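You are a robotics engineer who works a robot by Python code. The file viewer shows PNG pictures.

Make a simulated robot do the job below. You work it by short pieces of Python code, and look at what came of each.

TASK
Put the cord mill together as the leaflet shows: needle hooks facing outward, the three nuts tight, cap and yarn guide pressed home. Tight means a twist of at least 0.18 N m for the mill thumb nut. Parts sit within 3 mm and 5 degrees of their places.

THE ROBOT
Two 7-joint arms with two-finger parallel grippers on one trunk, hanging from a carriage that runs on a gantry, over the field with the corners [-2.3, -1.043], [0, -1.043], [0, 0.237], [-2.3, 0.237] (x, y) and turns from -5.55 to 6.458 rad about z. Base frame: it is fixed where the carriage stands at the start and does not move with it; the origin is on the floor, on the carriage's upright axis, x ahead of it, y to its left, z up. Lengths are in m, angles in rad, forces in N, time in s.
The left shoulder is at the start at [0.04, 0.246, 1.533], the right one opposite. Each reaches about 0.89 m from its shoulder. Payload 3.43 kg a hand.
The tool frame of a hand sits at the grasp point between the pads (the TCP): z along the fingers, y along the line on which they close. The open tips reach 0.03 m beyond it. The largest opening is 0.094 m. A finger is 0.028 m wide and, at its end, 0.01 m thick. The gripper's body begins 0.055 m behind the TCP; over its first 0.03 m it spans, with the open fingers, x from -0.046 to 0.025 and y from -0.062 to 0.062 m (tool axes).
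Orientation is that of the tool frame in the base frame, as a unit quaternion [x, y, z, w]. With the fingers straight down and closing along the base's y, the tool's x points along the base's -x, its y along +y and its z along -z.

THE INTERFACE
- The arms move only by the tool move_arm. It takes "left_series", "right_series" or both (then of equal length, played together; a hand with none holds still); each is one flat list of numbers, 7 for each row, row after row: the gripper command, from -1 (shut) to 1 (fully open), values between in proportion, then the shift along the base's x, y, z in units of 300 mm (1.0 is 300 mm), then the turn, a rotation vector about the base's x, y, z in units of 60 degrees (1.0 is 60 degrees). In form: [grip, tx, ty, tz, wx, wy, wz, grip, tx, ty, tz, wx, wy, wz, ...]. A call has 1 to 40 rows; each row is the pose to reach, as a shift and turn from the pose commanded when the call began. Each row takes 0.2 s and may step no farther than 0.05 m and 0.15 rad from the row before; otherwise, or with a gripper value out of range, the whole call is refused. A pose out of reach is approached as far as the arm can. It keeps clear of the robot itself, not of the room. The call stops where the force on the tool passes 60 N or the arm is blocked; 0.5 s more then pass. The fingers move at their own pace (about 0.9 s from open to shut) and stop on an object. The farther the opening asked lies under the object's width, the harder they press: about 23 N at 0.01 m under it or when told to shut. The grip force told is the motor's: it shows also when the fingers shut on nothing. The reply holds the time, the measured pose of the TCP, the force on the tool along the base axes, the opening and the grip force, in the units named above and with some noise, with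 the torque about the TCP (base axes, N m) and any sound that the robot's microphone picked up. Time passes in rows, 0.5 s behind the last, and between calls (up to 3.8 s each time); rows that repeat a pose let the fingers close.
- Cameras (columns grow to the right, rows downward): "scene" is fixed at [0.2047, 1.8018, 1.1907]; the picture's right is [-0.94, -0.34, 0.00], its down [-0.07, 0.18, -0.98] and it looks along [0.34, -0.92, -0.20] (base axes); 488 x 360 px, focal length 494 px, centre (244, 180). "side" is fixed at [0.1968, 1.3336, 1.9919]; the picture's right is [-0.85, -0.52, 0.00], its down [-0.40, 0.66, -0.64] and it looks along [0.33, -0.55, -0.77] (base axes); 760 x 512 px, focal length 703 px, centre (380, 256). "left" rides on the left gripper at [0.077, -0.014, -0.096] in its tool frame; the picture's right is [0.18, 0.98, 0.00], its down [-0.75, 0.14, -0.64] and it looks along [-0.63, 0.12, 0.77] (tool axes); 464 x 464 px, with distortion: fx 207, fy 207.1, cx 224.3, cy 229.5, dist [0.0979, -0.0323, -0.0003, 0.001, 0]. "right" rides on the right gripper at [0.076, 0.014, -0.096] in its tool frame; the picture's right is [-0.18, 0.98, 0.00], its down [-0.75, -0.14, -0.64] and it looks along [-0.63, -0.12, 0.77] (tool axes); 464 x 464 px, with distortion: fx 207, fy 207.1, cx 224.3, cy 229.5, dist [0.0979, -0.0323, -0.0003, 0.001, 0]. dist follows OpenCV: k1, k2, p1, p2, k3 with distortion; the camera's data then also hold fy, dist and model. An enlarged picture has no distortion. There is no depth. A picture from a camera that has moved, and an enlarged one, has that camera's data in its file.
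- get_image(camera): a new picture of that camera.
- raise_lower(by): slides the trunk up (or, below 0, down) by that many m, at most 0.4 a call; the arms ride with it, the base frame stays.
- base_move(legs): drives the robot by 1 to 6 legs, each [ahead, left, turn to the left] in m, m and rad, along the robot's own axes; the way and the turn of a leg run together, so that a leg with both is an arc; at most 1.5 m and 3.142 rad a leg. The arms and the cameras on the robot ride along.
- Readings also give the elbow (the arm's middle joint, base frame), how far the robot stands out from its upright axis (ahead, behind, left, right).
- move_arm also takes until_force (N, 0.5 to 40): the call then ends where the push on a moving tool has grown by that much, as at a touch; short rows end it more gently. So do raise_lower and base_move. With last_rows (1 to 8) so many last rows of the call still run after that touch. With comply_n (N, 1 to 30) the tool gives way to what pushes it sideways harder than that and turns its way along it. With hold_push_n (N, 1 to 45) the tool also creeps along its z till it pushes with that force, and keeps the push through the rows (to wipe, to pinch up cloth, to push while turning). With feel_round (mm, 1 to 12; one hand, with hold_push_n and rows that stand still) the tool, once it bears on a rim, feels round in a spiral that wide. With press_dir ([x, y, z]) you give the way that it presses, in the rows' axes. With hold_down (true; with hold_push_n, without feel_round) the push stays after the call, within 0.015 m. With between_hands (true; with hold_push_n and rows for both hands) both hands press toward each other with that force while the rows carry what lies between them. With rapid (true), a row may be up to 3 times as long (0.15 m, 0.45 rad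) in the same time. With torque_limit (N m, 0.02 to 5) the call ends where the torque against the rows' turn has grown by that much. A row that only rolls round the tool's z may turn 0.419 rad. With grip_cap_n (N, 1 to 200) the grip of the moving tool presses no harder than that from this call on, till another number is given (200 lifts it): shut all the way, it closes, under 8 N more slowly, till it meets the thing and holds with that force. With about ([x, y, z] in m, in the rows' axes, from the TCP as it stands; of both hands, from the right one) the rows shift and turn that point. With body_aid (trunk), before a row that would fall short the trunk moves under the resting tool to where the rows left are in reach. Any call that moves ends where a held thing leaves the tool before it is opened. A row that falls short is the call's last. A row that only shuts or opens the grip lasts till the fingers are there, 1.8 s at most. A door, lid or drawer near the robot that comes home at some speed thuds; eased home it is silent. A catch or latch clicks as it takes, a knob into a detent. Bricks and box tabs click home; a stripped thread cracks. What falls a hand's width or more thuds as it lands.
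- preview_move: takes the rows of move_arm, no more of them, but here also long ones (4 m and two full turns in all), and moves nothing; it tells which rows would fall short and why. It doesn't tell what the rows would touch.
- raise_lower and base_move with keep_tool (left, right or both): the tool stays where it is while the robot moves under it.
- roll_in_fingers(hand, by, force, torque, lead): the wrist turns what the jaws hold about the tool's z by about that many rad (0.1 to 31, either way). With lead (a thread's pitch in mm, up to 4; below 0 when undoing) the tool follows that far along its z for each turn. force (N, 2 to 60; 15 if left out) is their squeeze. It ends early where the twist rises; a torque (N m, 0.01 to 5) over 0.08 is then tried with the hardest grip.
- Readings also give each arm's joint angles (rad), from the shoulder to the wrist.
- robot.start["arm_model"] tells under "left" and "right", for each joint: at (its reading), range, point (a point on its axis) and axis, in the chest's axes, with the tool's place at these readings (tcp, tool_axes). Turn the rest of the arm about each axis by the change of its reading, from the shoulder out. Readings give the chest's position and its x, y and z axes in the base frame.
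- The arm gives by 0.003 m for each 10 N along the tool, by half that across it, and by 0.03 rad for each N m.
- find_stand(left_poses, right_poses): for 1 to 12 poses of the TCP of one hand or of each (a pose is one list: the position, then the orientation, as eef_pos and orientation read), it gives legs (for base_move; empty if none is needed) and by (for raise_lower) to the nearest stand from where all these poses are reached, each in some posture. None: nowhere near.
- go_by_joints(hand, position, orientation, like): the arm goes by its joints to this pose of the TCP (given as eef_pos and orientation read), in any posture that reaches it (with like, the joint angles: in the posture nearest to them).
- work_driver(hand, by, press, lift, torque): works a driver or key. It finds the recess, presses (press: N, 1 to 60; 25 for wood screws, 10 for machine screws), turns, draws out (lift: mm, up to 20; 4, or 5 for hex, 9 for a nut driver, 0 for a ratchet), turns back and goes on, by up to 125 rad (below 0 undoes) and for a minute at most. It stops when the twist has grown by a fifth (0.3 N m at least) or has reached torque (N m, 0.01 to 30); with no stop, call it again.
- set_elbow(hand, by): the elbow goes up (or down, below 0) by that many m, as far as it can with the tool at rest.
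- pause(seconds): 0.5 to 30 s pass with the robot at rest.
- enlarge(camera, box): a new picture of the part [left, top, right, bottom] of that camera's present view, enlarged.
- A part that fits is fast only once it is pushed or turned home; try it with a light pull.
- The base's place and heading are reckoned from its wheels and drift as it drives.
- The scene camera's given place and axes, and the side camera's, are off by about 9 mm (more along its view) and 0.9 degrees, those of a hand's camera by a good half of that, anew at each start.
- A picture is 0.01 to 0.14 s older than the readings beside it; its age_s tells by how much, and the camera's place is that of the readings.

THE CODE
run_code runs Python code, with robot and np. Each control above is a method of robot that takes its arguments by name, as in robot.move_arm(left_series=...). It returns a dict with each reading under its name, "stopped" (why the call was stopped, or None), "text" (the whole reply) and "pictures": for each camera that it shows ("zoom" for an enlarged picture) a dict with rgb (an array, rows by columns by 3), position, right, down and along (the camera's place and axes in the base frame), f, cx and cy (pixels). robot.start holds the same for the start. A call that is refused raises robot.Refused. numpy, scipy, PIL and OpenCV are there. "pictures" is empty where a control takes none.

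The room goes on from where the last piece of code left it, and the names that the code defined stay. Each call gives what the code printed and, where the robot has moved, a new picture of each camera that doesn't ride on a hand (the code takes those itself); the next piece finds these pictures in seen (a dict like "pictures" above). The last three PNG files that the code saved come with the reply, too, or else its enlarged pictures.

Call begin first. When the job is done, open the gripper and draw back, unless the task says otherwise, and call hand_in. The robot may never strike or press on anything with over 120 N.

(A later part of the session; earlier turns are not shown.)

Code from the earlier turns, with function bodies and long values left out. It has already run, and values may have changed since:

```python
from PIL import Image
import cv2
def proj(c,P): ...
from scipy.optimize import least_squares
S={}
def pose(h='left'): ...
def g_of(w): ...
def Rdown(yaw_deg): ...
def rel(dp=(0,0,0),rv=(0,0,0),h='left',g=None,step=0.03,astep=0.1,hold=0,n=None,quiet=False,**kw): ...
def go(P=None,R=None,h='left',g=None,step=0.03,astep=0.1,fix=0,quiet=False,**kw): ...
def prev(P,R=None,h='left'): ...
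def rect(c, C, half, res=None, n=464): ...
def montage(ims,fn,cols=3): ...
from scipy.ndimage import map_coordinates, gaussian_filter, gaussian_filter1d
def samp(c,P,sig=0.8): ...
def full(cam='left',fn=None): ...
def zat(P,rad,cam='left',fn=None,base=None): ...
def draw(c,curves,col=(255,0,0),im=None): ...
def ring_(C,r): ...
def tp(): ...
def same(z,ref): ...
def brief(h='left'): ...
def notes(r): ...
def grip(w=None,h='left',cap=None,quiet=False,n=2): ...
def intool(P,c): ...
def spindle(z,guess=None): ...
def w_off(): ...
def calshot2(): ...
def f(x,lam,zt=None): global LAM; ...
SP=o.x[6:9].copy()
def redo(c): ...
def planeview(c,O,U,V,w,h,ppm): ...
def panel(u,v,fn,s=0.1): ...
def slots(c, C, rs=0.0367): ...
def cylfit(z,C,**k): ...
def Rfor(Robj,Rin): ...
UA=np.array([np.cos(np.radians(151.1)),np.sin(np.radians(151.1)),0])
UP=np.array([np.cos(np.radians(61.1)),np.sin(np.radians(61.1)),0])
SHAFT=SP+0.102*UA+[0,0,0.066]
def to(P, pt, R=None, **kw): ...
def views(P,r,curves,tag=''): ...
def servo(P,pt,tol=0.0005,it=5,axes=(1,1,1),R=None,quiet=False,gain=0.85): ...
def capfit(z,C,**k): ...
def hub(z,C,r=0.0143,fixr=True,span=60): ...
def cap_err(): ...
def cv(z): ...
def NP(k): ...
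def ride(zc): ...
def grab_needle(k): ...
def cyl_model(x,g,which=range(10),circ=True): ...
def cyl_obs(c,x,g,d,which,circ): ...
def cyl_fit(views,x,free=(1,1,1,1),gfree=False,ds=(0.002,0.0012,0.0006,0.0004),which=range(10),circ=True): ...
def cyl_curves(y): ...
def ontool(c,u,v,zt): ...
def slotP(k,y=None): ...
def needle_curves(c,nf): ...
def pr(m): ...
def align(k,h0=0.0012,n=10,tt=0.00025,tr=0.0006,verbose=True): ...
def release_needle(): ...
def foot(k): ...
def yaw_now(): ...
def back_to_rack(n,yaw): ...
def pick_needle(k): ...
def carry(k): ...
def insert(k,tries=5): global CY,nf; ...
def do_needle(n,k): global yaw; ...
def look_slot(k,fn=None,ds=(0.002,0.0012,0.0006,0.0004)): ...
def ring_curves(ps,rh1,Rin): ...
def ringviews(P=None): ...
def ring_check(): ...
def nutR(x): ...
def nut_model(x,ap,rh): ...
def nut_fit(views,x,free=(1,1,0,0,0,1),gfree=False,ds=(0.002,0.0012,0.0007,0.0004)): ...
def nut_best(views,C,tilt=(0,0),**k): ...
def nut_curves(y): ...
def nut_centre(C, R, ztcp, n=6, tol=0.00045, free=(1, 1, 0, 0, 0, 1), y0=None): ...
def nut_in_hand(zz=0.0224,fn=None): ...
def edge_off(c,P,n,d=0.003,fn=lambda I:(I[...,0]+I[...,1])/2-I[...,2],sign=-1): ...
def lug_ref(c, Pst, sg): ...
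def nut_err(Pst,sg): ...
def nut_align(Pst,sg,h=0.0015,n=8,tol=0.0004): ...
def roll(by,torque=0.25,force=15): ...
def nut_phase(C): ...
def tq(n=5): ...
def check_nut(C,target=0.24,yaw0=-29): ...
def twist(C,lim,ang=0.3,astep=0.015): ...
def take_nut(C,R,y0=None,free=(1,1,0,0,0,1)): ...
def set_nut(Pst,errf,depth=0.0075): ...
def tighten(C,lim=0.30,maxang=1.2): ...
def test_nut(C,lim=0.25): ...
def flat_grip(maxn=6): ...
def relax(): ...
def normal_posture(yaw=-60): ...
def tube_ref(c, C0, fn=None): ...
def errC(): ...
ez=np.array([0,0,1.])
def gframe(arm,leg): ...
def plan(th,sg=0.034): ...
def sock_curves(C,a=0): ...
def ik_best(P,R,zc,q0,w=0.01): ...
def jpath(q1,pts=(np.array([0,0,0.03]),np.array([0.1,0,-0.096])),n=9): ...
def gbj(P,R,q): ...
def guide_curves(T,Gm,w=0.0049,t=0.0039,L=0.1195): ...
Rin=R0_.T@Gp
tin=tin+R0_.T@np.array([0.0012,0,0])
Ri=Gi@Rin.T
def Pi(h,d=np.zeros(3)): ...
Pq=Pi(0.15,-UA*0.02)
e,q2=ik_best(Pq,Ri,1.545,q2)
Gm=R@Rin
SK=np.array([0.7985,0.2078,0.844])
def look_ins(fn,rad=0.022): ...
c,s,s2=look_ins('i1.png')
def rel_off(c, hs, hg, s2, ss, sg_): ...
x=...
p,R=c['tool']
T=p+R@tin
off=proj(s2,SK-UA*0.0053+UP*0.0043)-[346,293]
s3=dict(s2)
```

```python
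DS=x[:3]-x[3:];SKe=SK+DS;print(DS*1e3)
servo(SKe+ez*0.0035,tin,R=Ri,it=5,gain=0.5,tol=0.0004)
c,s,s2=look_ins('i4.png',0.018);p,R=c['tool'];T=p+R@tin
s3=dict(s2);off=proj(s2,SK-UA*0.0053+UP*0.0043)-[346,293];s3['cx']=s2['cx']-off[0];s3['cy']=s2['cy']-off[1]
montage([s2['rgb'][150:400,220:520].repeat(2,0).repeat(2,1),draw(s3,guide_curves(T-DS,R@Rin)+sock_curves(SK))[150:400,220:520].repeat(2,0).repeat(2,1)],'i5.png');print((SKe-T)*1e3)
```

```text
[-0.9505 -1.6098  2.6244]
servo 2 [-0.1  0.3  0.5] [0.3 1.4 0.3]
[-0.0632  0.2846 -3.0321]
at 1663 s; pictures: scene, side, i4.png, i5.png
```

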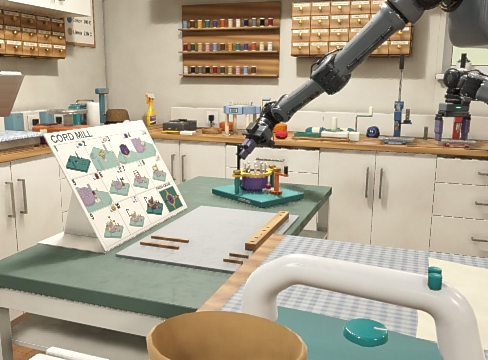

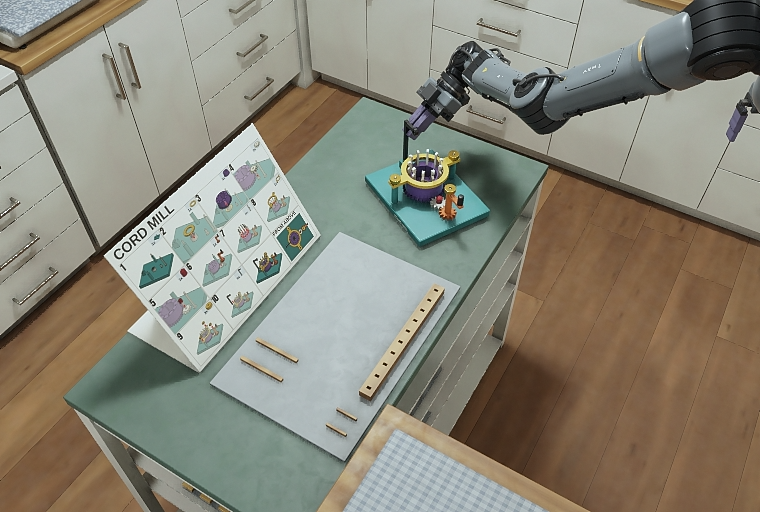

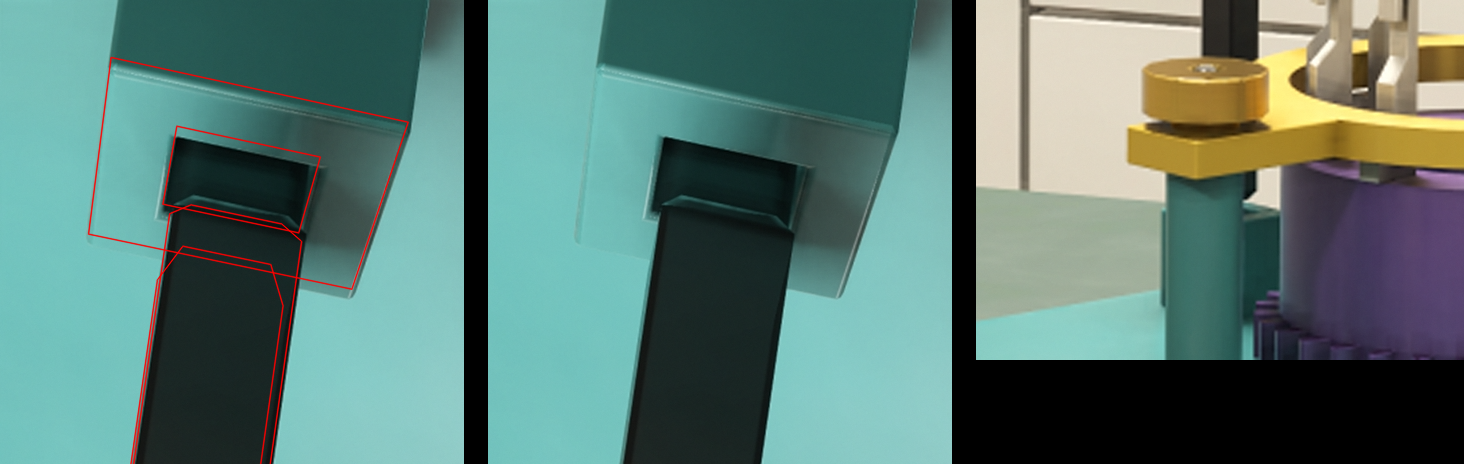

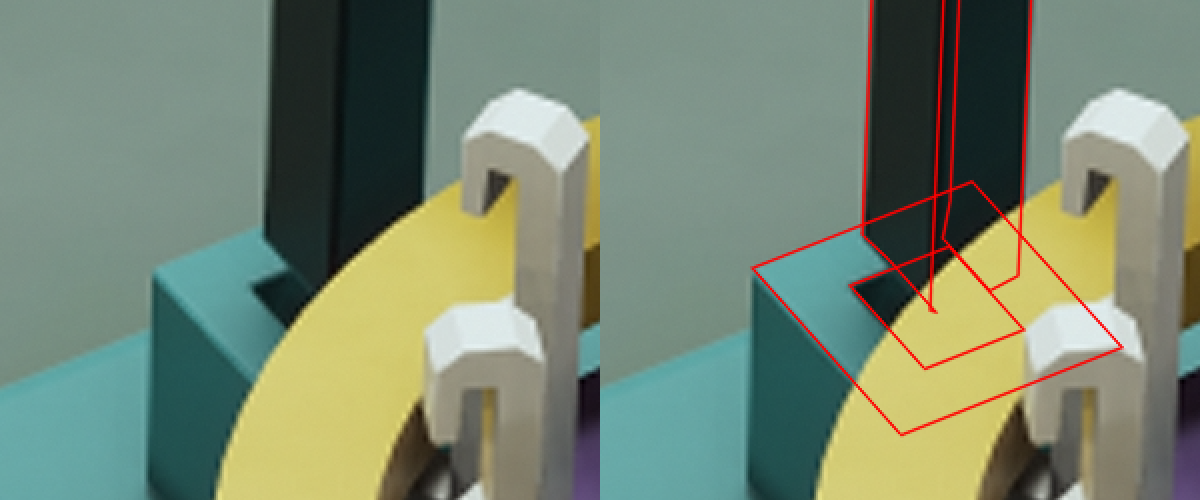

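```python
rel(-UA*0.0002,hold=1,quiet=True)
r=rel([0,0,-0.024],step=0.001,until_force=4)
p,R=full()['tool'];T=p+R@tin;print('depth',((SKe-T)*1e3).round(2))
rel(hold=3)
c,s,s2=look_ins('i6.png',0.018)
```

```text
>> heard: snap
   >> stopped in row 24 (left hand): the force on the tool changed by as much as was asked
L t=1669.2 p [0.7853 0.1825 0.9205] z [ 0.361  0.651 -0.667] yaw 60.8 F [0.9, 0.0, -2.1] T [-0.04, -0.02, 0.04] gap 0.0091 gf 22.9 STOP
depth [-0.65 -0.12 21.06]
L t=1670.0 p [0.7853 0.1825 0.9205] z [ 0.361  0.651 -0.667] yaw 60.8 F [0.66, -0.09, -2.0] T [-0.06, -0.03, 0.0] gap 0.0091 gf 23.0
at 1670 s; pictures: scene, side, i6.png
```

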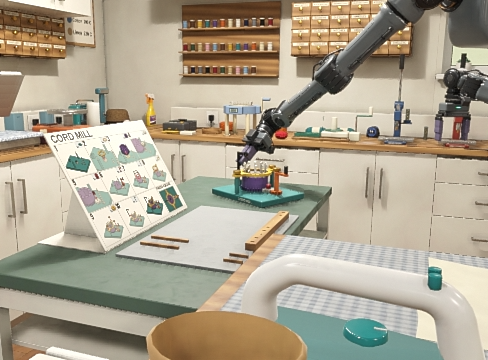

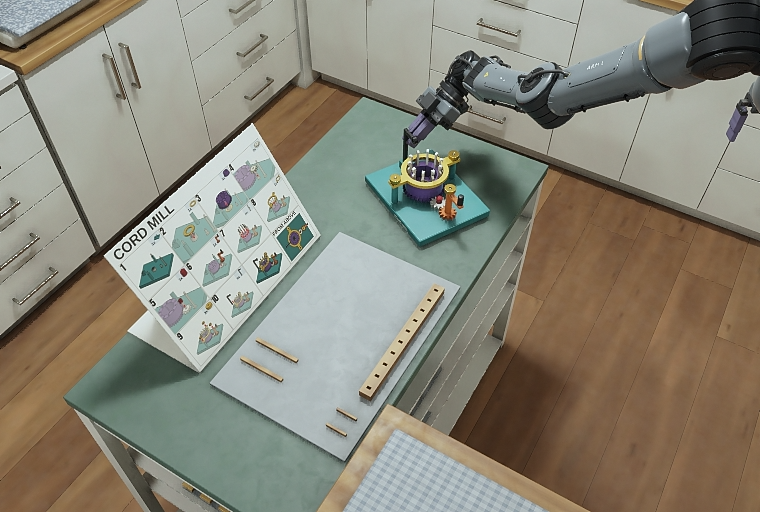

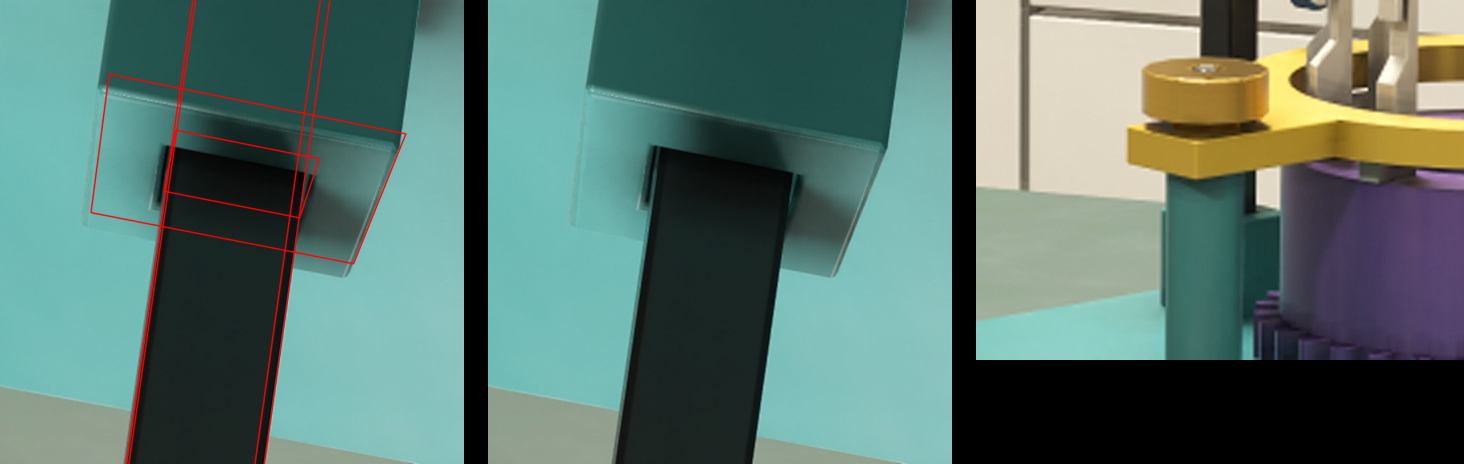

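```python
def dep():
    p,R=full()['tool'];print('  depth',((SKe-(p+R@tin))*1e3).round(2),S['left_mean force'])
r=rel([0,0,-0.006],step=0.0006,until_force=11);rel(hold=3);dep()
c1=zat(SK,0.018)
r=rel([0,0,0.006],step=0.0006,until_force=5);rel(hold=3);dep()
F=S['left_mean force'][2]
if F>-3:
    r=rel([0,0,0.002],step=0.0005,until_force=4);rel(hold=3);dep()
c2=zat(SK,0.018)
montage([c1['rgb'],c2['rgb']],'i7.png')
```

```text
>> stopped in row 7 (left hand): the force on the tool changed by as much as was asked
L t=1671.9 p [0.7855 0.1823 0.9203] z [ 0.363  0.655 -0.663] yaw 60.9 F [-0.2, 1.3, 0.0] T [0.02, -0.04, 0.01] gap 0.0091 gf 23.5 STOP
L t=1672.7 p [0.7853 0.1824 0.9204] z [ 0.362  0.653 -0.665] yaw 60.7 F [0.41, 1.06, 0.07] T [0.05, -0.13, 0.09] gap 0.0091 gf 22.8 
  depth [-0.96 -0.65 21.32] [0.41, 1.06, 0.07]
   >> stopped in row 4 (left hand): the force on the tool changed by as much as was asked
L t=1674.0 p [0.7854 0.1823 0.9205] z [ 0.361  0.652 -0.667] yaw 60.6 F [-1.5, 1.4, 1.0] T [-0.01, -0.01, 0.03] gap 0.0091 gf 23.1 STOP
L t=1674.8 p [0.7854 0.1823 0.9205] z [ 0.361  0.652 -0.667] yaw 60.6 F [-1.15, 2.35, 0.89] T [0.02, 0.02, 0.03] gap 0.0091 gf 23.4 
  depth [-0.65  0.19 21.26] [-1.15, 2.35, 0.89]
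   >> stopped in row 4 (left hand): the force on the tool changed by as much as was asked
L t=1676.1 p [0.7853 0.1824 0.9205] z [ 0.362  0.65  -0.669] yaw 60.5 F [0.0, 0.3, 0.1] T [-0.02, -0.06, 0.04] gap 0.0091 gf 23.4 STOP
L t=1676.9 p [0.7853 0.1824 0.9205] z [ 0.362  0.65  -0.669] yaw 60.5 F [0.62, 0.34, -0.22] T [0.0, -0.03, 0.04] gap 0.0091 gf 23.0 
  depth [-0.63  0.28 21.28] [0.62, 0.34, -0.22]
at 1677 s; pictures: scene, side, i7.png
```

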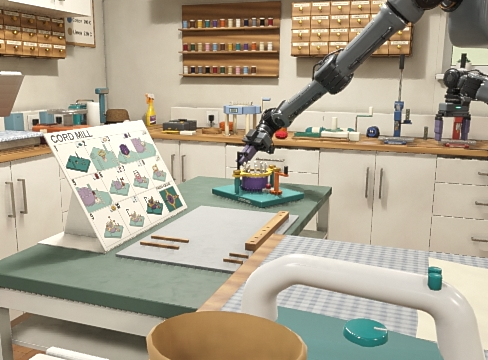

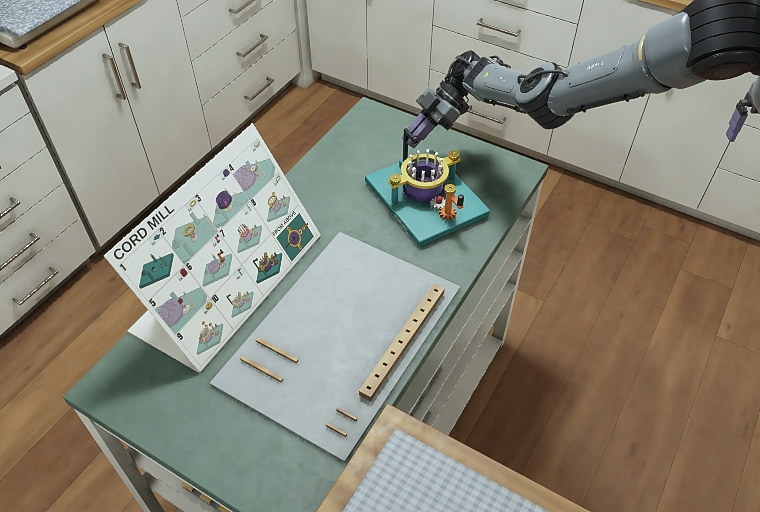

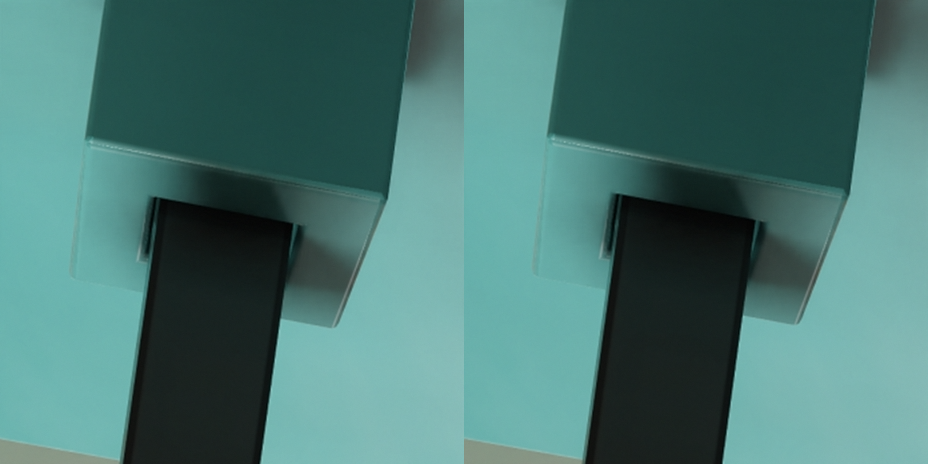

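```python
grip(0.022)
p,R=pose();rel(-R[:,2]*0.06,step=0.006,until_force=3,hold=1)
rel([0,0,0.05],step=0.015)
ride(1.50);brief()
s=zat([0.72,0.25,0.885],0.1,'scene');s2=zat([0.72,0.25,0.87],0.1,'side')
Image.fromarray(s['rgb']).save('f1.png');Image.fromarray(s2['rgb']).save('f2.png')
print(pose()[0],S['left_joint angles'])
```

```text
L t=1677.9 p [0.7835 0.1818 0.9199] z [ 0.362  0.65  -0.669] yaw 60.5 F [0.76, -0.11, 0.01] T [0.01, 0.01, 0.01] gap 0.0218 gf 0.1 
L t=1680.7 p [0.7633 0.1422 0.9623] z [ 0.365  0.649 -0.668] yaw 60.3 F [0.3, 0.0, 0.0] T [-0.01, 0.0, 0.02] gap 0.0218 gf 0.1 
L t=1681.9 p [0.7625 0.1438 1.0107] z [ 0.364  0.65  -0.667] yaw 60.4 F [0.0, 0.8, 0.2] T [0.0, 0.01, -0.03] gap 0.0218 gf 0.1 
L t=1683.2 p [0.7626 0.1411 1.0701] z [ 0.364  0.65  -0.667] yaw 60.4 F [-0.6, -0.3, 0.0] T [0.03, -0.04, -0.01] gap 0.0218 gf 0.0 
[0.7626 0.1411 1.0701] [0.501, 0.656, -0.442, 1.056, 0.138, -1.817, 1.885]
at 1683 s; pictures: scene, side, f1.png, f2.png
```

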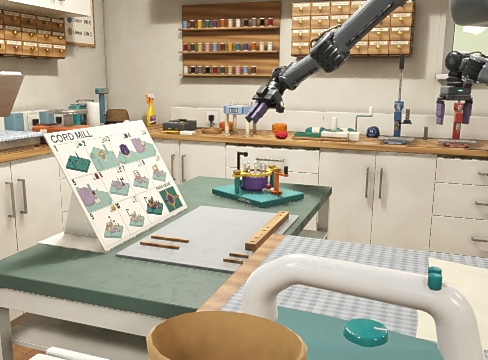

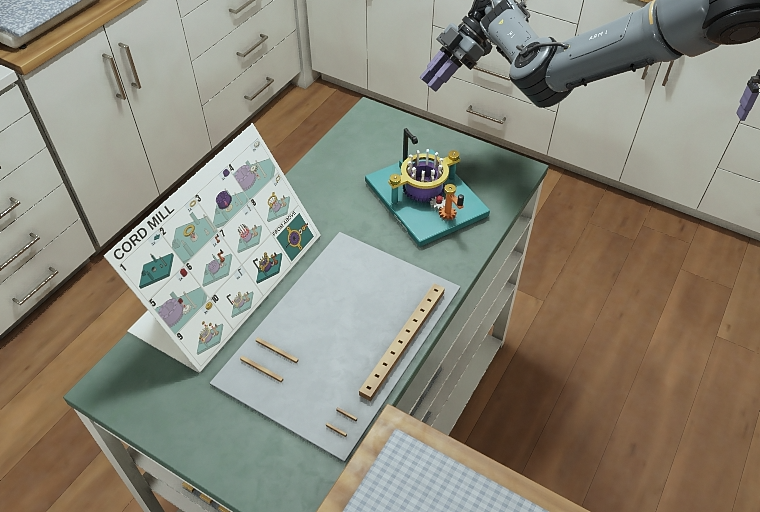

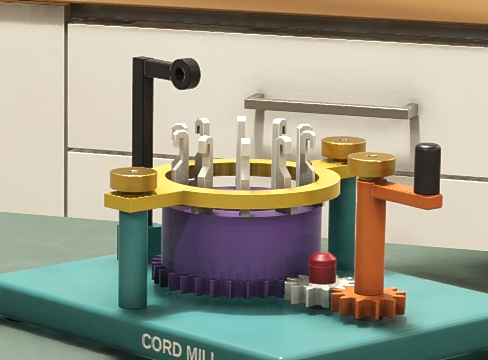

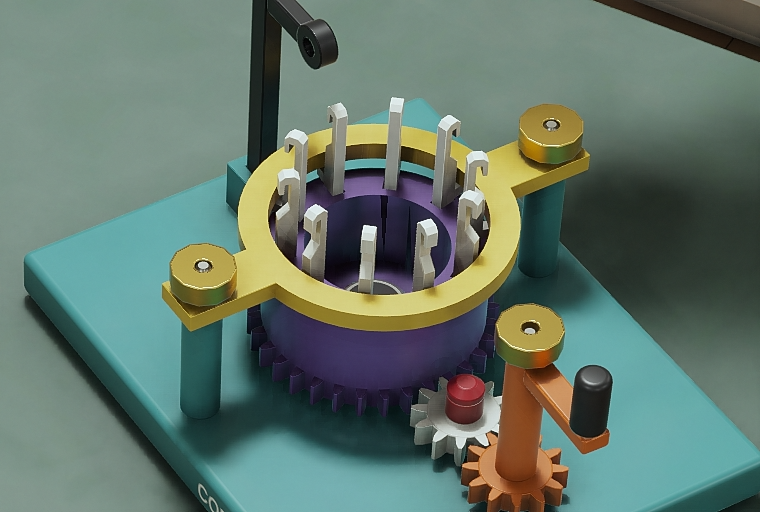

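```python
ride(1.545)
Pv=np.array([0.70,0.27,1.06]);Rv=Rdown(54)
e,q3=ik_best(Pv,Rv,1.545,np.array([0.1,0.3,0.6,1.3,0,-1.6,1.2]));print(e,q3);jpath(q3,n=6)
```

```text
0.0002385459639947188 [ 0.1561  0.1884  0.8718  1.4853 -0.     -1.7295  1.0691]
0.00 [0.774 0.162 1.098] [0.695 0.022 1.108] elbow [0.48 0.3  1.32] wrist [0.69 0.02 1.24]
0.20 [0.753 0.135 1.087] [0.671 0.005 1.134] elbow [0.46 0.3  1.3 ] wrist [0.69 0.02 1.27]
0.40 [0.74  0.131 1.079] [0.661 0.015 1.157] elbow [0.43 0.3  1.28] wrist [0.7  0.05 1.28]
0.60 [0.731 0.153 1.069] [0.658 0.051 1.171] elbow [0.41 0.3  1.26] wrist [0.71 0.11 1.28]
0.80 [0.721 0.2   1.054] [0.655 0.111 1.171] elbow [0.38 0.31 1.24] wrist [0.71 0.18 1.27]
1.00 [0.7   0.271 1.032] [0.641 0.19  1.158] elbow [0.34 0.32 1.23] wrist [0.7  0.27 1.25]
at 1684 s; pictures: scene, side
```

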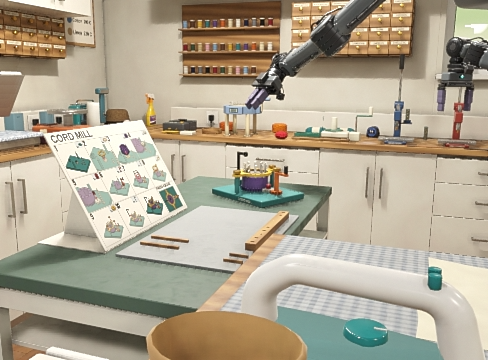

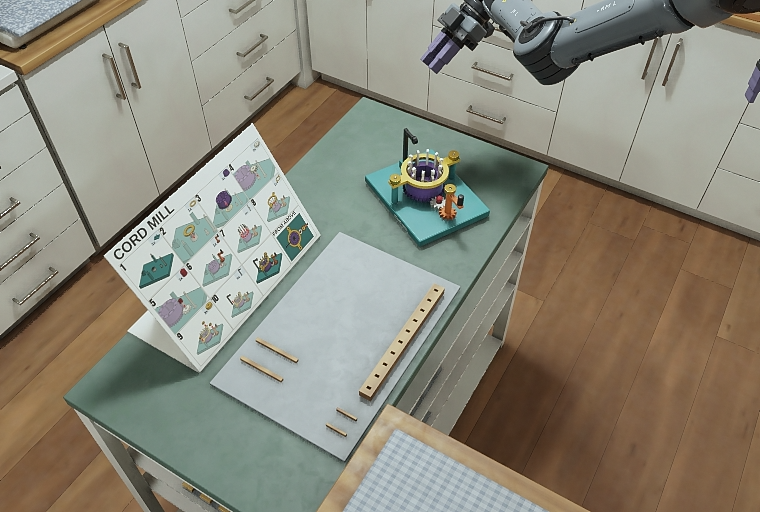

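```python
gbj(Pv,Rv,q3)
go([0.745,0.30,1.03],Rv,g=1.0,step=0.015,hold=3)
t1=zat([0.72,0.247,0.90],0.085);t2=zat([0.62,0.305,0.90],0.06)
I1=rect(t1,np.r_[SP[:2],0.914],0.06,n=600);I2=rect(t2,np.r_[SHAFT[:2],0.899],0.07,n=600)
for k in range(10):
    a=np.radians(151.1+36*k);cv2.line(I1,(300,300),(int(300+250*np.sin(a)),int(300+250*np.cos(a))),(255,0,0),1)
a=np.radians(151.1);cv2.line(I2,(300,300),(int(300+280*np.sin(a)),int(300+280*np.cos(a))),(0,255,0),1)
montage([I1,I2],'f3.png')
L=robot.enlarge(camera='side',box=[190,200,317,320])['pictures']['zoom'];Image.fromarray(L['rgb']).save('f4.png')
L=robot.enlarge(camera='scene',box=[95,170,195,244])['pictures']['zoom'];Image.fromarray(cv2.resize(L['rgb'],None,fx=1.6,fy=1.6,interpolation=cv2.INTER_CUBIC)).save('f5.png')
```

```text
L t=1687.0 p [0.6988 0.2708 1.0594] z [ 0.  0. -1.] yaw 53.8 F [0.4, 0.7, 0.0] T [-0.02, 0.03, -0.03] gap 0.0218 gf 0.1 
[0.154, 0.19, 0.864, 1.48, 0.031, -1.724, 1.044]
L t=1688.6 p [0.7448 0.3002 1.0282] z [ 0.002  0.001 -1.   ] yaw 54.3 F [0.37, 0.05, -0.05] T [0.01, 0.03, 0.02] gap 0.0939 gf 0.1
at 1689 s; pictures: scene, side, f3.png, f4.png, f5.png
```

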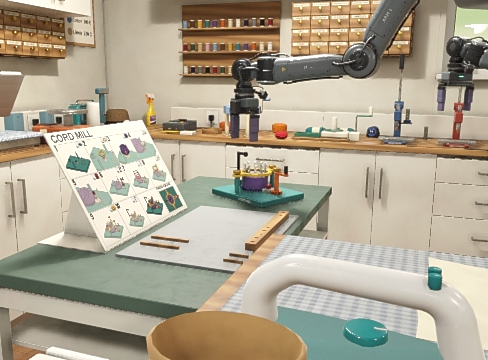

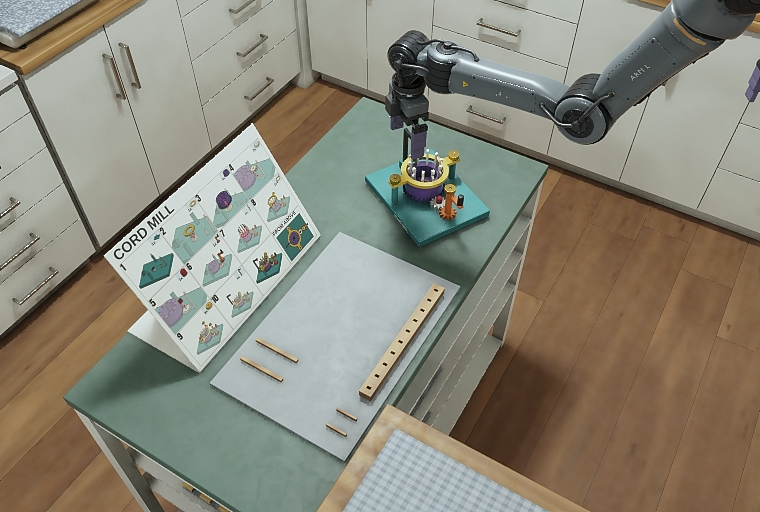

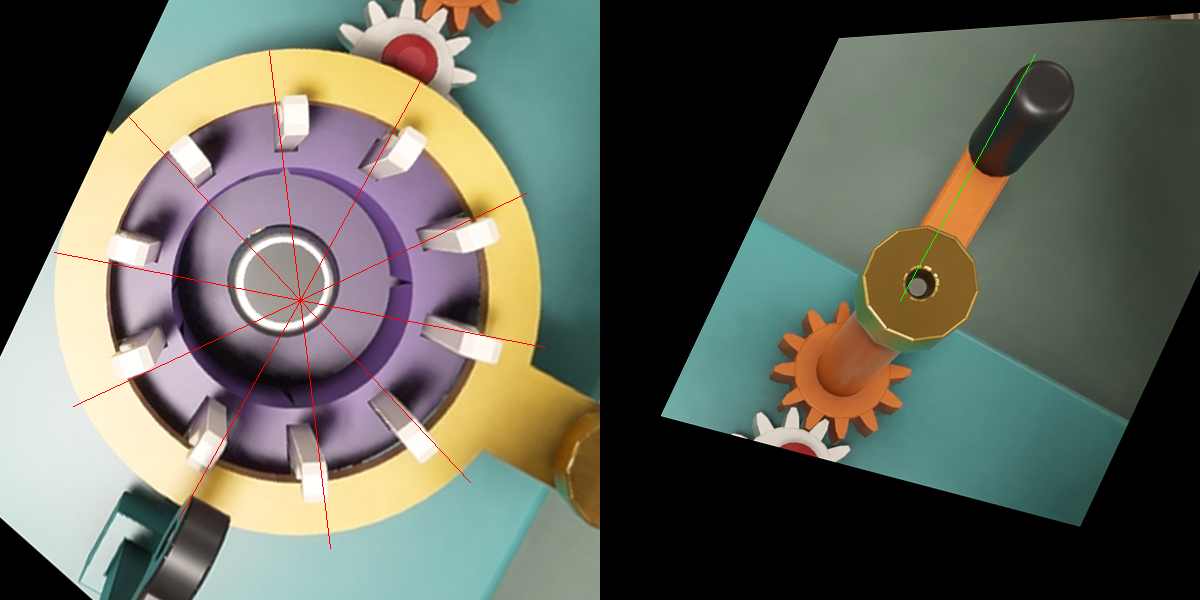

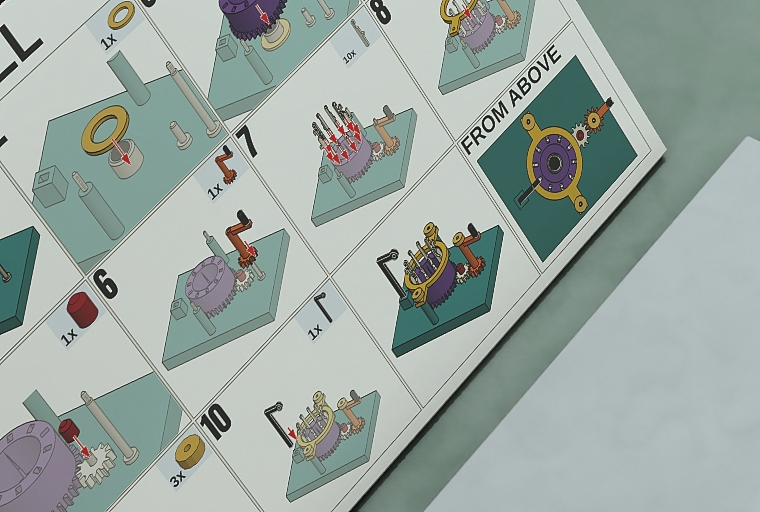

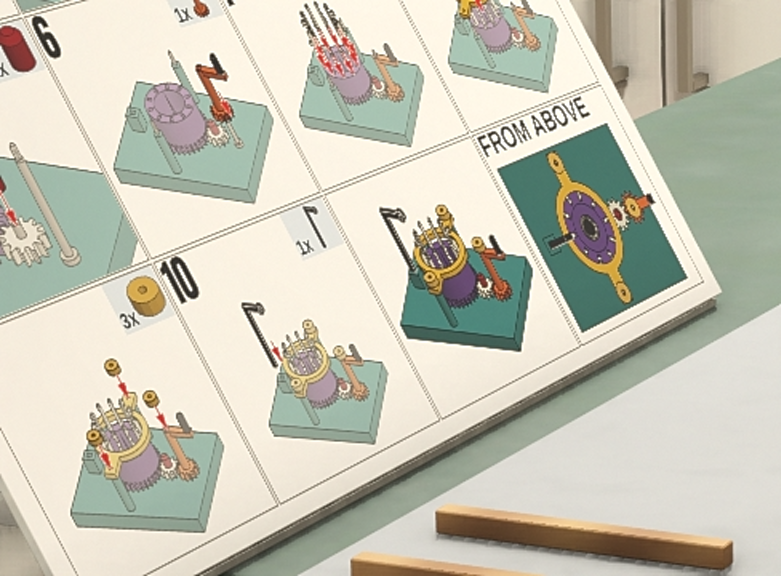

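```python
aK=np.radians(148);KN=np.r_[SHAFT[:2],0]+0.042*np.array([np.cos(aK),np.sin(aK),0]);tK=np.array([-np.sin(aK),np.cos(aK),0])
Rk=Rdown(60)
P0=KN-tK*0.028+[0,0,0.942]
print(prev(P0,Rk)['text'])
go([P0[0],P0[1],1.01],Rk,g=g_of(0.003),step=0.02,hold=1)
ride(1.51)
go(P0+[0,0,0.025],Rk,step=0.008,hold=2)
c=zat(KN+[0,0,0.92],0.05);Image.fromarray(draw(c,[ring_(KN+[0,0,0.899],0.007),ring_(KN+[0,0,0.926],0.007),ring_(P0-[0,0,0.03],0.014)])).save('k1.png');print(S['left_joint angles'])
```

```text
every row is in reach
every row is in reach
L t=1690.6 p [0.6136 0.3403 1.0108] z [ 0.003  0.002 -1.   ] yaw 59.7 F [1.7, 1.0, 0.1] T [-0.01, 0.05, 0.03] gap 0.0031 gf 0.1 
L t=1692.3 p [0.6163 0.3427 0.9663] z [-0.005 -0.003 -1.   ] yaw 60.3 F [0.46, -0.1, 0.0] T [-0.01, 0.0, 0.0] gap 0.0031 gf 0.0 
[-0.009, -0.014, 1.033, 1.634, 0.059, -1.625, 0.976]
at 1692 s; pictures: scene, side, k1.png
```

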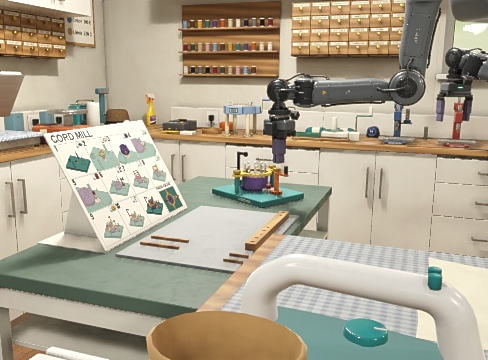

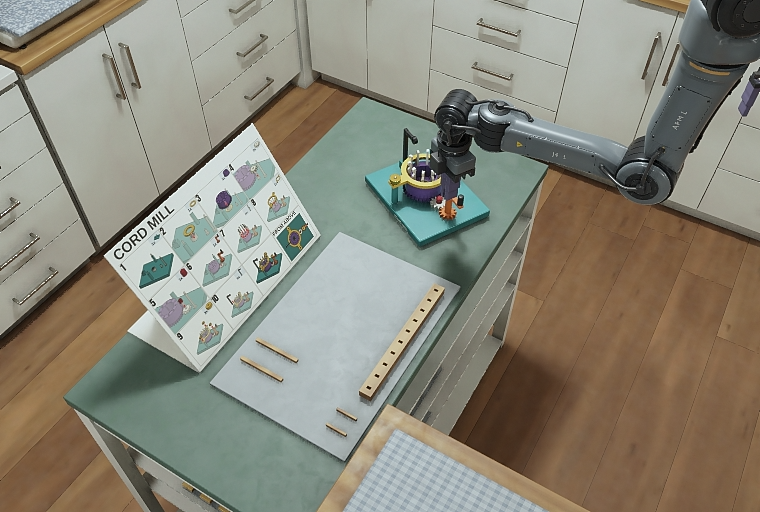

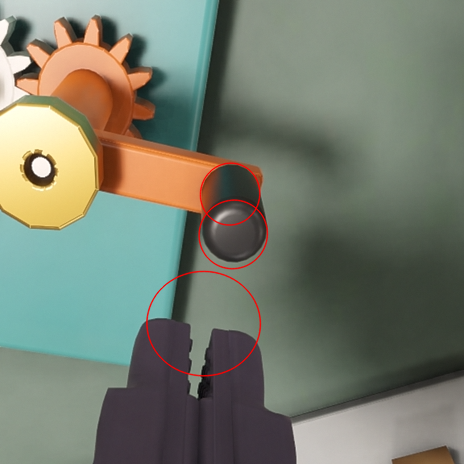

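```python
def crank_ang():
    c=zat(KN*0.5+np.r_[SHAFT[:2],0]*0.5+[0,0,0.899],0.035)
    out=[]
    for a0 in (150.,):
        a=np.radians(a0);u=np.array([np.cos(a),np.sin(a),0]);n=np.array([-np.sin(a),np.cos(a),0]);b=np.r_[SHAFT[:2],0.8985]
        rs=np.linspace(0.018,0.032,15);s=np.linspace(-0.010,-0.001,181)
        I=samp(c,(b+rs[:,None,None]*u+s[None,:,None]*n).reshape(-1,3)).reshape(15,181,3)
        g=np.nan_to_num(np.gradient(I[...,0]-I[...,2],axis=1));off=s[gaussian_filter1d(g,2,axis=1).argmax(1)]
        k=np.polyfit(rs,off,1)
    print('  crank by slope %.1f, edge offset at 25 mm %.2f'%(a0+np.degrees(k[0]),np.polyval(k,0.025)*1e3));return np.polyval(k,0.025),c
o0,c=crank_ang()
go(P0+[0,0,0.002],Rk,step=0.004,hold=2,until_force=3)
o0,c=crank_ang()
rel(tK*0.005,step=0.001,hold=1,until_force=4)
for i in range(7):
    o,c=crank_ang();d=np.degrees((o-o0)/0.025);print('turned',round(d,1))
    if d>4.5: break
    r=rel(tK*0.0015,step=0.0008,hold=1,until_force=4)
    if r['stopped']: break
Image.fromarray(c['rgb']).save('k2.png')
```

```text
crank by slope 148.8, edge offset at 25 mm -6.77
L t=1694.1 p [0.612  0.342  0.9436] z [-0.002 -0.001 -1.   ] yaw 60.0 F [-0.14, 0.41, -0.59] T [0.02, 0.01, 0.01] gap 0.0031 gf 0.0 
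  crank by slope 149.0, edge offset at 25 mm -7.14
L t=1695.5 p [0.6097 0.3387 0.9451] z [ 0.  0. -1.] yaw 60.0 F [0.4, -0.4, -0.1] T [0.0, 0.01, 0.04] gap 0.0031 gf 0.0 
  crank by slope 149.0, edge offset at 25 mm -6.61
turned 1.2
L t=1696.3 p [0.6083 0.3352 0.9454] z [ 0.  0. -1.] yaw 60.0 F [-0.9, -0.3, 0.7] T [0.02, -0.02, 0.02] gap 0.0031 gf 0.1 
  crank by slope 149.1, edge offset at 25 mm -5.85
turned 3.0
L t=1697.1 p [0.6085 0.3351 0.9459] z [ 0.  0. -1.] yaw 60.0 F [0.8, 0.9, 0.0] T [0.03, 0.02, 0.01] gap 0.0031 gf 0.2 
  crank by slope 149.4, edge offset at 25 mm -6.32
turned 1.9
L t=1697.9 p [0.6069 0.3327 0.9456] z [ 0.  0. -1.] yaw 60.0 F [0.1, 0.0, 0.0] T [0.06, 0.01, -0.01] gap 0.0031 gf 0.1 
  crank by slope 152.2, edge offset at 25 mm -4.52
turned 6.0
at 1698 s; pictures: scene, side, k2.png
```

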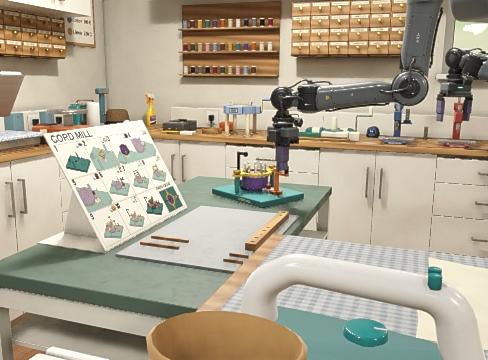

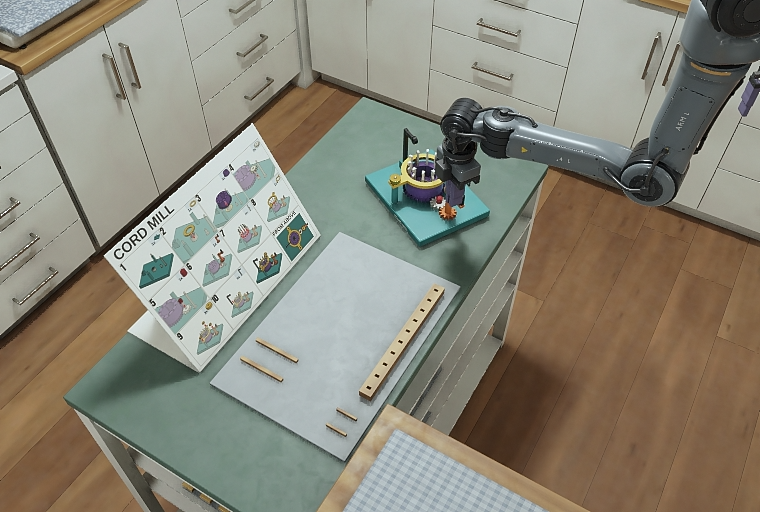

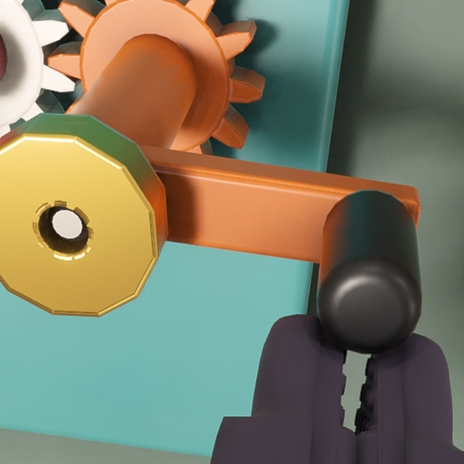

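```python
def cyl_phase(fn=None):
    c=zat(np.r_[SP[:2],0.90],0.045,'side')
    I=rect(c,np.r_[SP[:2],0.9135],0.06,n=600)
    if fn:
        J=I.copy()
        for k in range(10):
            a=np.radians(151.1+36*k);cv2.line(J,(300,300),(int(300+250*np.sin(a)),int(300+250*np.cos(a))),(255,0,0),1)
        Image.fromarray(J).save(fn)
    return c,I
cA,IA=cyl_phase('k3.png')
```

```text
at 1698 s; pictures: k3.png
```

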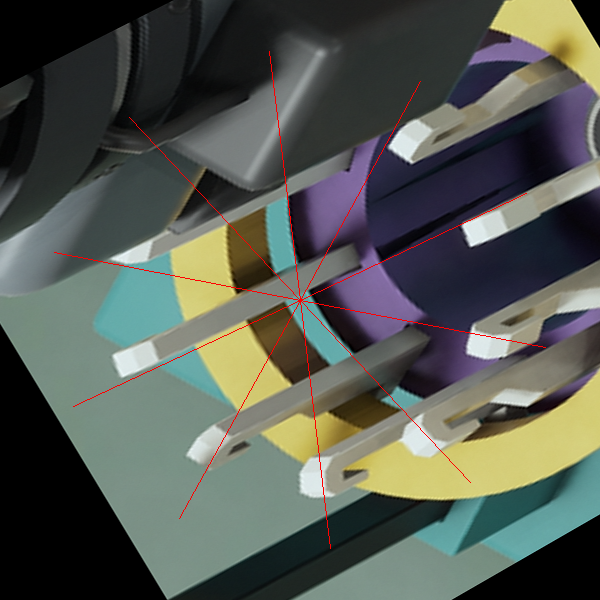

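```python
def tops(I):
    W=(I.min(2)>200).astype(np.uint8);n,l,stt,ce=cv2.connectedComponentsWithStats(W)
    out={}
    for k,q in dict(a=(408,142),b=(205,448),c=(478,232),d=(130,362)).items():
        j=[i for i in range(1,n) if stt[i,4]>150 and np.hypot(*(ce[i]-q))<35]
        if j: out[k]=ce[max(j,key=lambda i:stt[i,4])]
    ang=lambda u,v:np.degrees(np.arctan2(*(out[u]-out[v])))
    return [round(float(ang(u,v)-r0),1) for u,v,r0 in(('a','b',151.1),('c','d',115.1)) if u in out and v in out]
print(tops(IA))
for i in range(5):
    aK=np.radians(154+3.5*i);tK=np.array([-np.sin(aK),np.cos(aK),0])
    r=rel(tK*0.0027,step=0.0009,hold=1,until_force=4)
    if r['stopped']: break
    c_,I_=cyl_phase();t=tops(I_);print(t)
    if t and np.mean(t)>-1.0: break
c=zat(KN+[0,0,0.91],0.05,fn='k4.png');cyl_phase('k5.png');
```

```text
[-5.3, -4.6]
L t=1699.2 p [0.605  0.3304 0.9458] z [ 0.  0. -1.] yaw 60.0 F [0.4, 0.5, 0.3] T [0.01, -0.01, 0.0] gap 0.0031 gf 0.1 
[-4.3, -3.5]
L t=1700.4 p [0.6052 0.3285 0.9454] z [ 0.  0. -1.] yaw 60.0 F [0.0, 0.3, -0.8] T [0.05, -0.05, 0.0] gap 0.0031 gf 0.0 
[-3.4, -2.3]
L t=1701.6 p [0.6039 0.3277 0.9462] z [ 0.  0. -1.] yaw 60.0 F [0.1, 0.1, 0.0] T [-0.01, 0.01, 0.0] gap 0.0033 gf 0.1 
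[-1.4]
L t=1702.8 p [0.6014 0.3232 0.9447] z [ 0.  0. -1.] yaw 60.0 F [0.5, 0.0, -0.2] T [0.01, 0.0, -0.03] gap 0.0033 gf 0.1 
[0.4]
at 1703 s; pictures: scene, side, k4.png, k5.png
```

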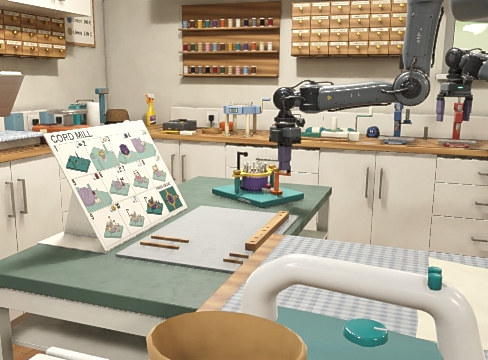

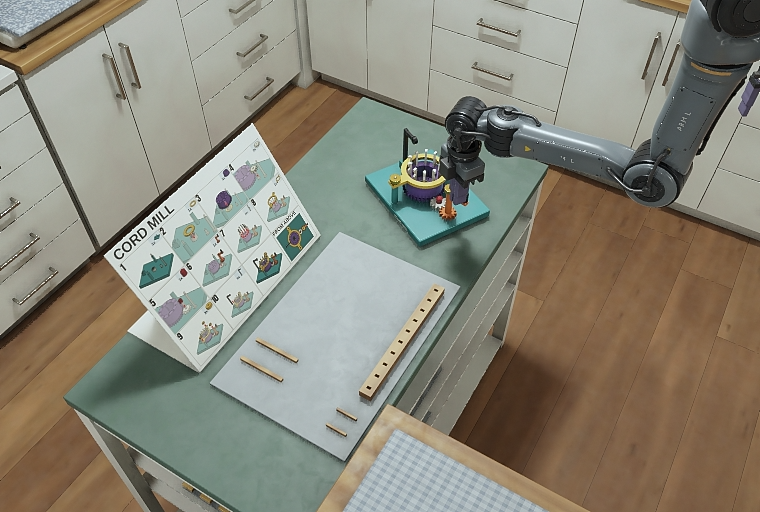

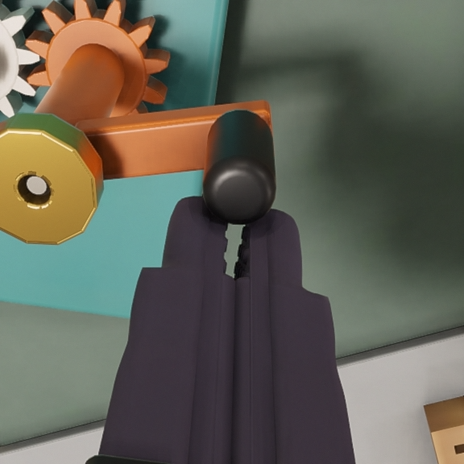

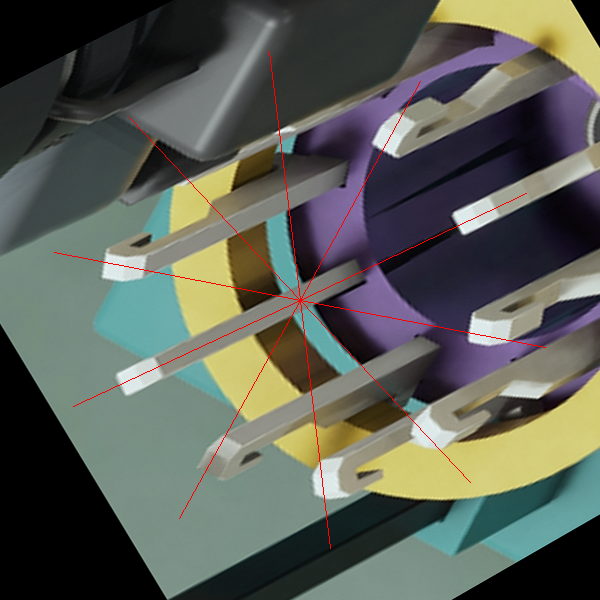

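```python
d60=np.array([np.cos(np.radians(60)),np.sin(np.radians(60)),0])
rel(d60*0.008,step=0.003,hold=1);rel([0,0,0.035],step=0.01,hold=1)
a=np.radians(167);K2=np.r_[SHAFT[:2],0]+0.042*np.array([np.cos(a),np.sin(a),0])
P1=K2-d60*0.029+[0,0,0.945]
go(P1+[0,0,0.035],Rk,step=0.01,hold=2)
go(P1,Rk,step=0.004,hold=2,until_force=3)
Pf=np.array([0.5868,0.2982,0.945])
for i in range(12):
    d=(Pf-pose()[0])@d60
    if d<0.0008: break
    r=rel(d60*min(d*0.6,0.004),step=0.001,hold=1,until_force=4,quiet=True)
    if r['stopped']: break
brief();print(tops(cyl_phase()[1]))
rel(-d60*0.008,step=0.003,hold=1);rel([0,0,0.06],step=0.012,hold=1)
go([0.64,0.35,1.0],Rk,g=1.0,step=0.015,hold=3)
o,c=crank_ang();c_,I_=cyl_phase('k6.png');print(tops(I_))
t2=zat([0.62,0.305,0.90],0.06);I2=rect(t2,np.r_[SHAFT[:2],0.899],0.07,n=600)
a=np.radians(151.1);cv2.line(I2,(300,300),(int(300+280*np.sin(a)),int(300+280*np.cos(a))),(0,255,0),1);Image.fromarray(I2).save('k7.png')
```

```text
L t=1703.9 p [0.6072 0.3307 0.9446] z [ 0.  0. -1.] yaw 60.0 F [0.0, 0.7, 0.1] T [-0.01, 0.0, 0.01] gap 0.0033 gf 0.0 
L t=1705.2 p [0.6084 0.3299 0.9813] z [ 0.  0. -1.] yaw 60.0 F [0.0, -0.5, 0.6] T [-0.01, 0.0, 0.0] gap 0.0033 gf 0.1 
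L t=1706.9 p [0.5784 0.2828 0.9806] z [ 0.  0. -1.] yaw 60.0 F [-0.2, 0.08, -0.38] T [0.01, 0.0, 0.05] gap 0.0033 gf 0.1 
L t=1709.3 p [0.5761 0.2794 0.9446] z [ 0.  0. -1.] yaw 60.0 F [0.0, -0.55, 0.31] T [0.01, 0.01, 0.02] gap 0.0033 gf 0.1 
L t=1715.9 p [0.5867 0.2974 0.9426] z [-0.002 -0.001 -1.   ] yaw 60.0 F [0.1, 0.6, 0.2] T [-0.01, 0.0, 0.0] gap 0.0033 gf 0.0 
[0.5]
L t=1716.9 p [0.5851 0.2886 0.943 ] z [-0.001  0.002 -1.   ] yaw 59.9 F [-1.0, -0.5, 0.5] T [-0.02, 0.03, 0.02] gap 0.0033 gf 0.1 
L t=1718.3 p [0.5846 0.29   1.0031] z [-0.002 -0.001 -1.   ] yaw 60.0 F [-0.5, 0.3, 0.0] T [0.01, -0.02, 0.0] gap 0.0033 gf 0.1 
L t=1720.2 p [0.6401 0.3495 0.9989] z [ 0.004  0.    -1.   ] yaw 59.8 F [0.07, 0.02, 0.05] T [0.01, 0.0, 0.01] gap 0.0937 gf 0.0 
  crank by slope 153.2, edge offset at 25 mm -5.97
[]
at 1720 s; pictures: scene, side, k6.png, k7.png
```

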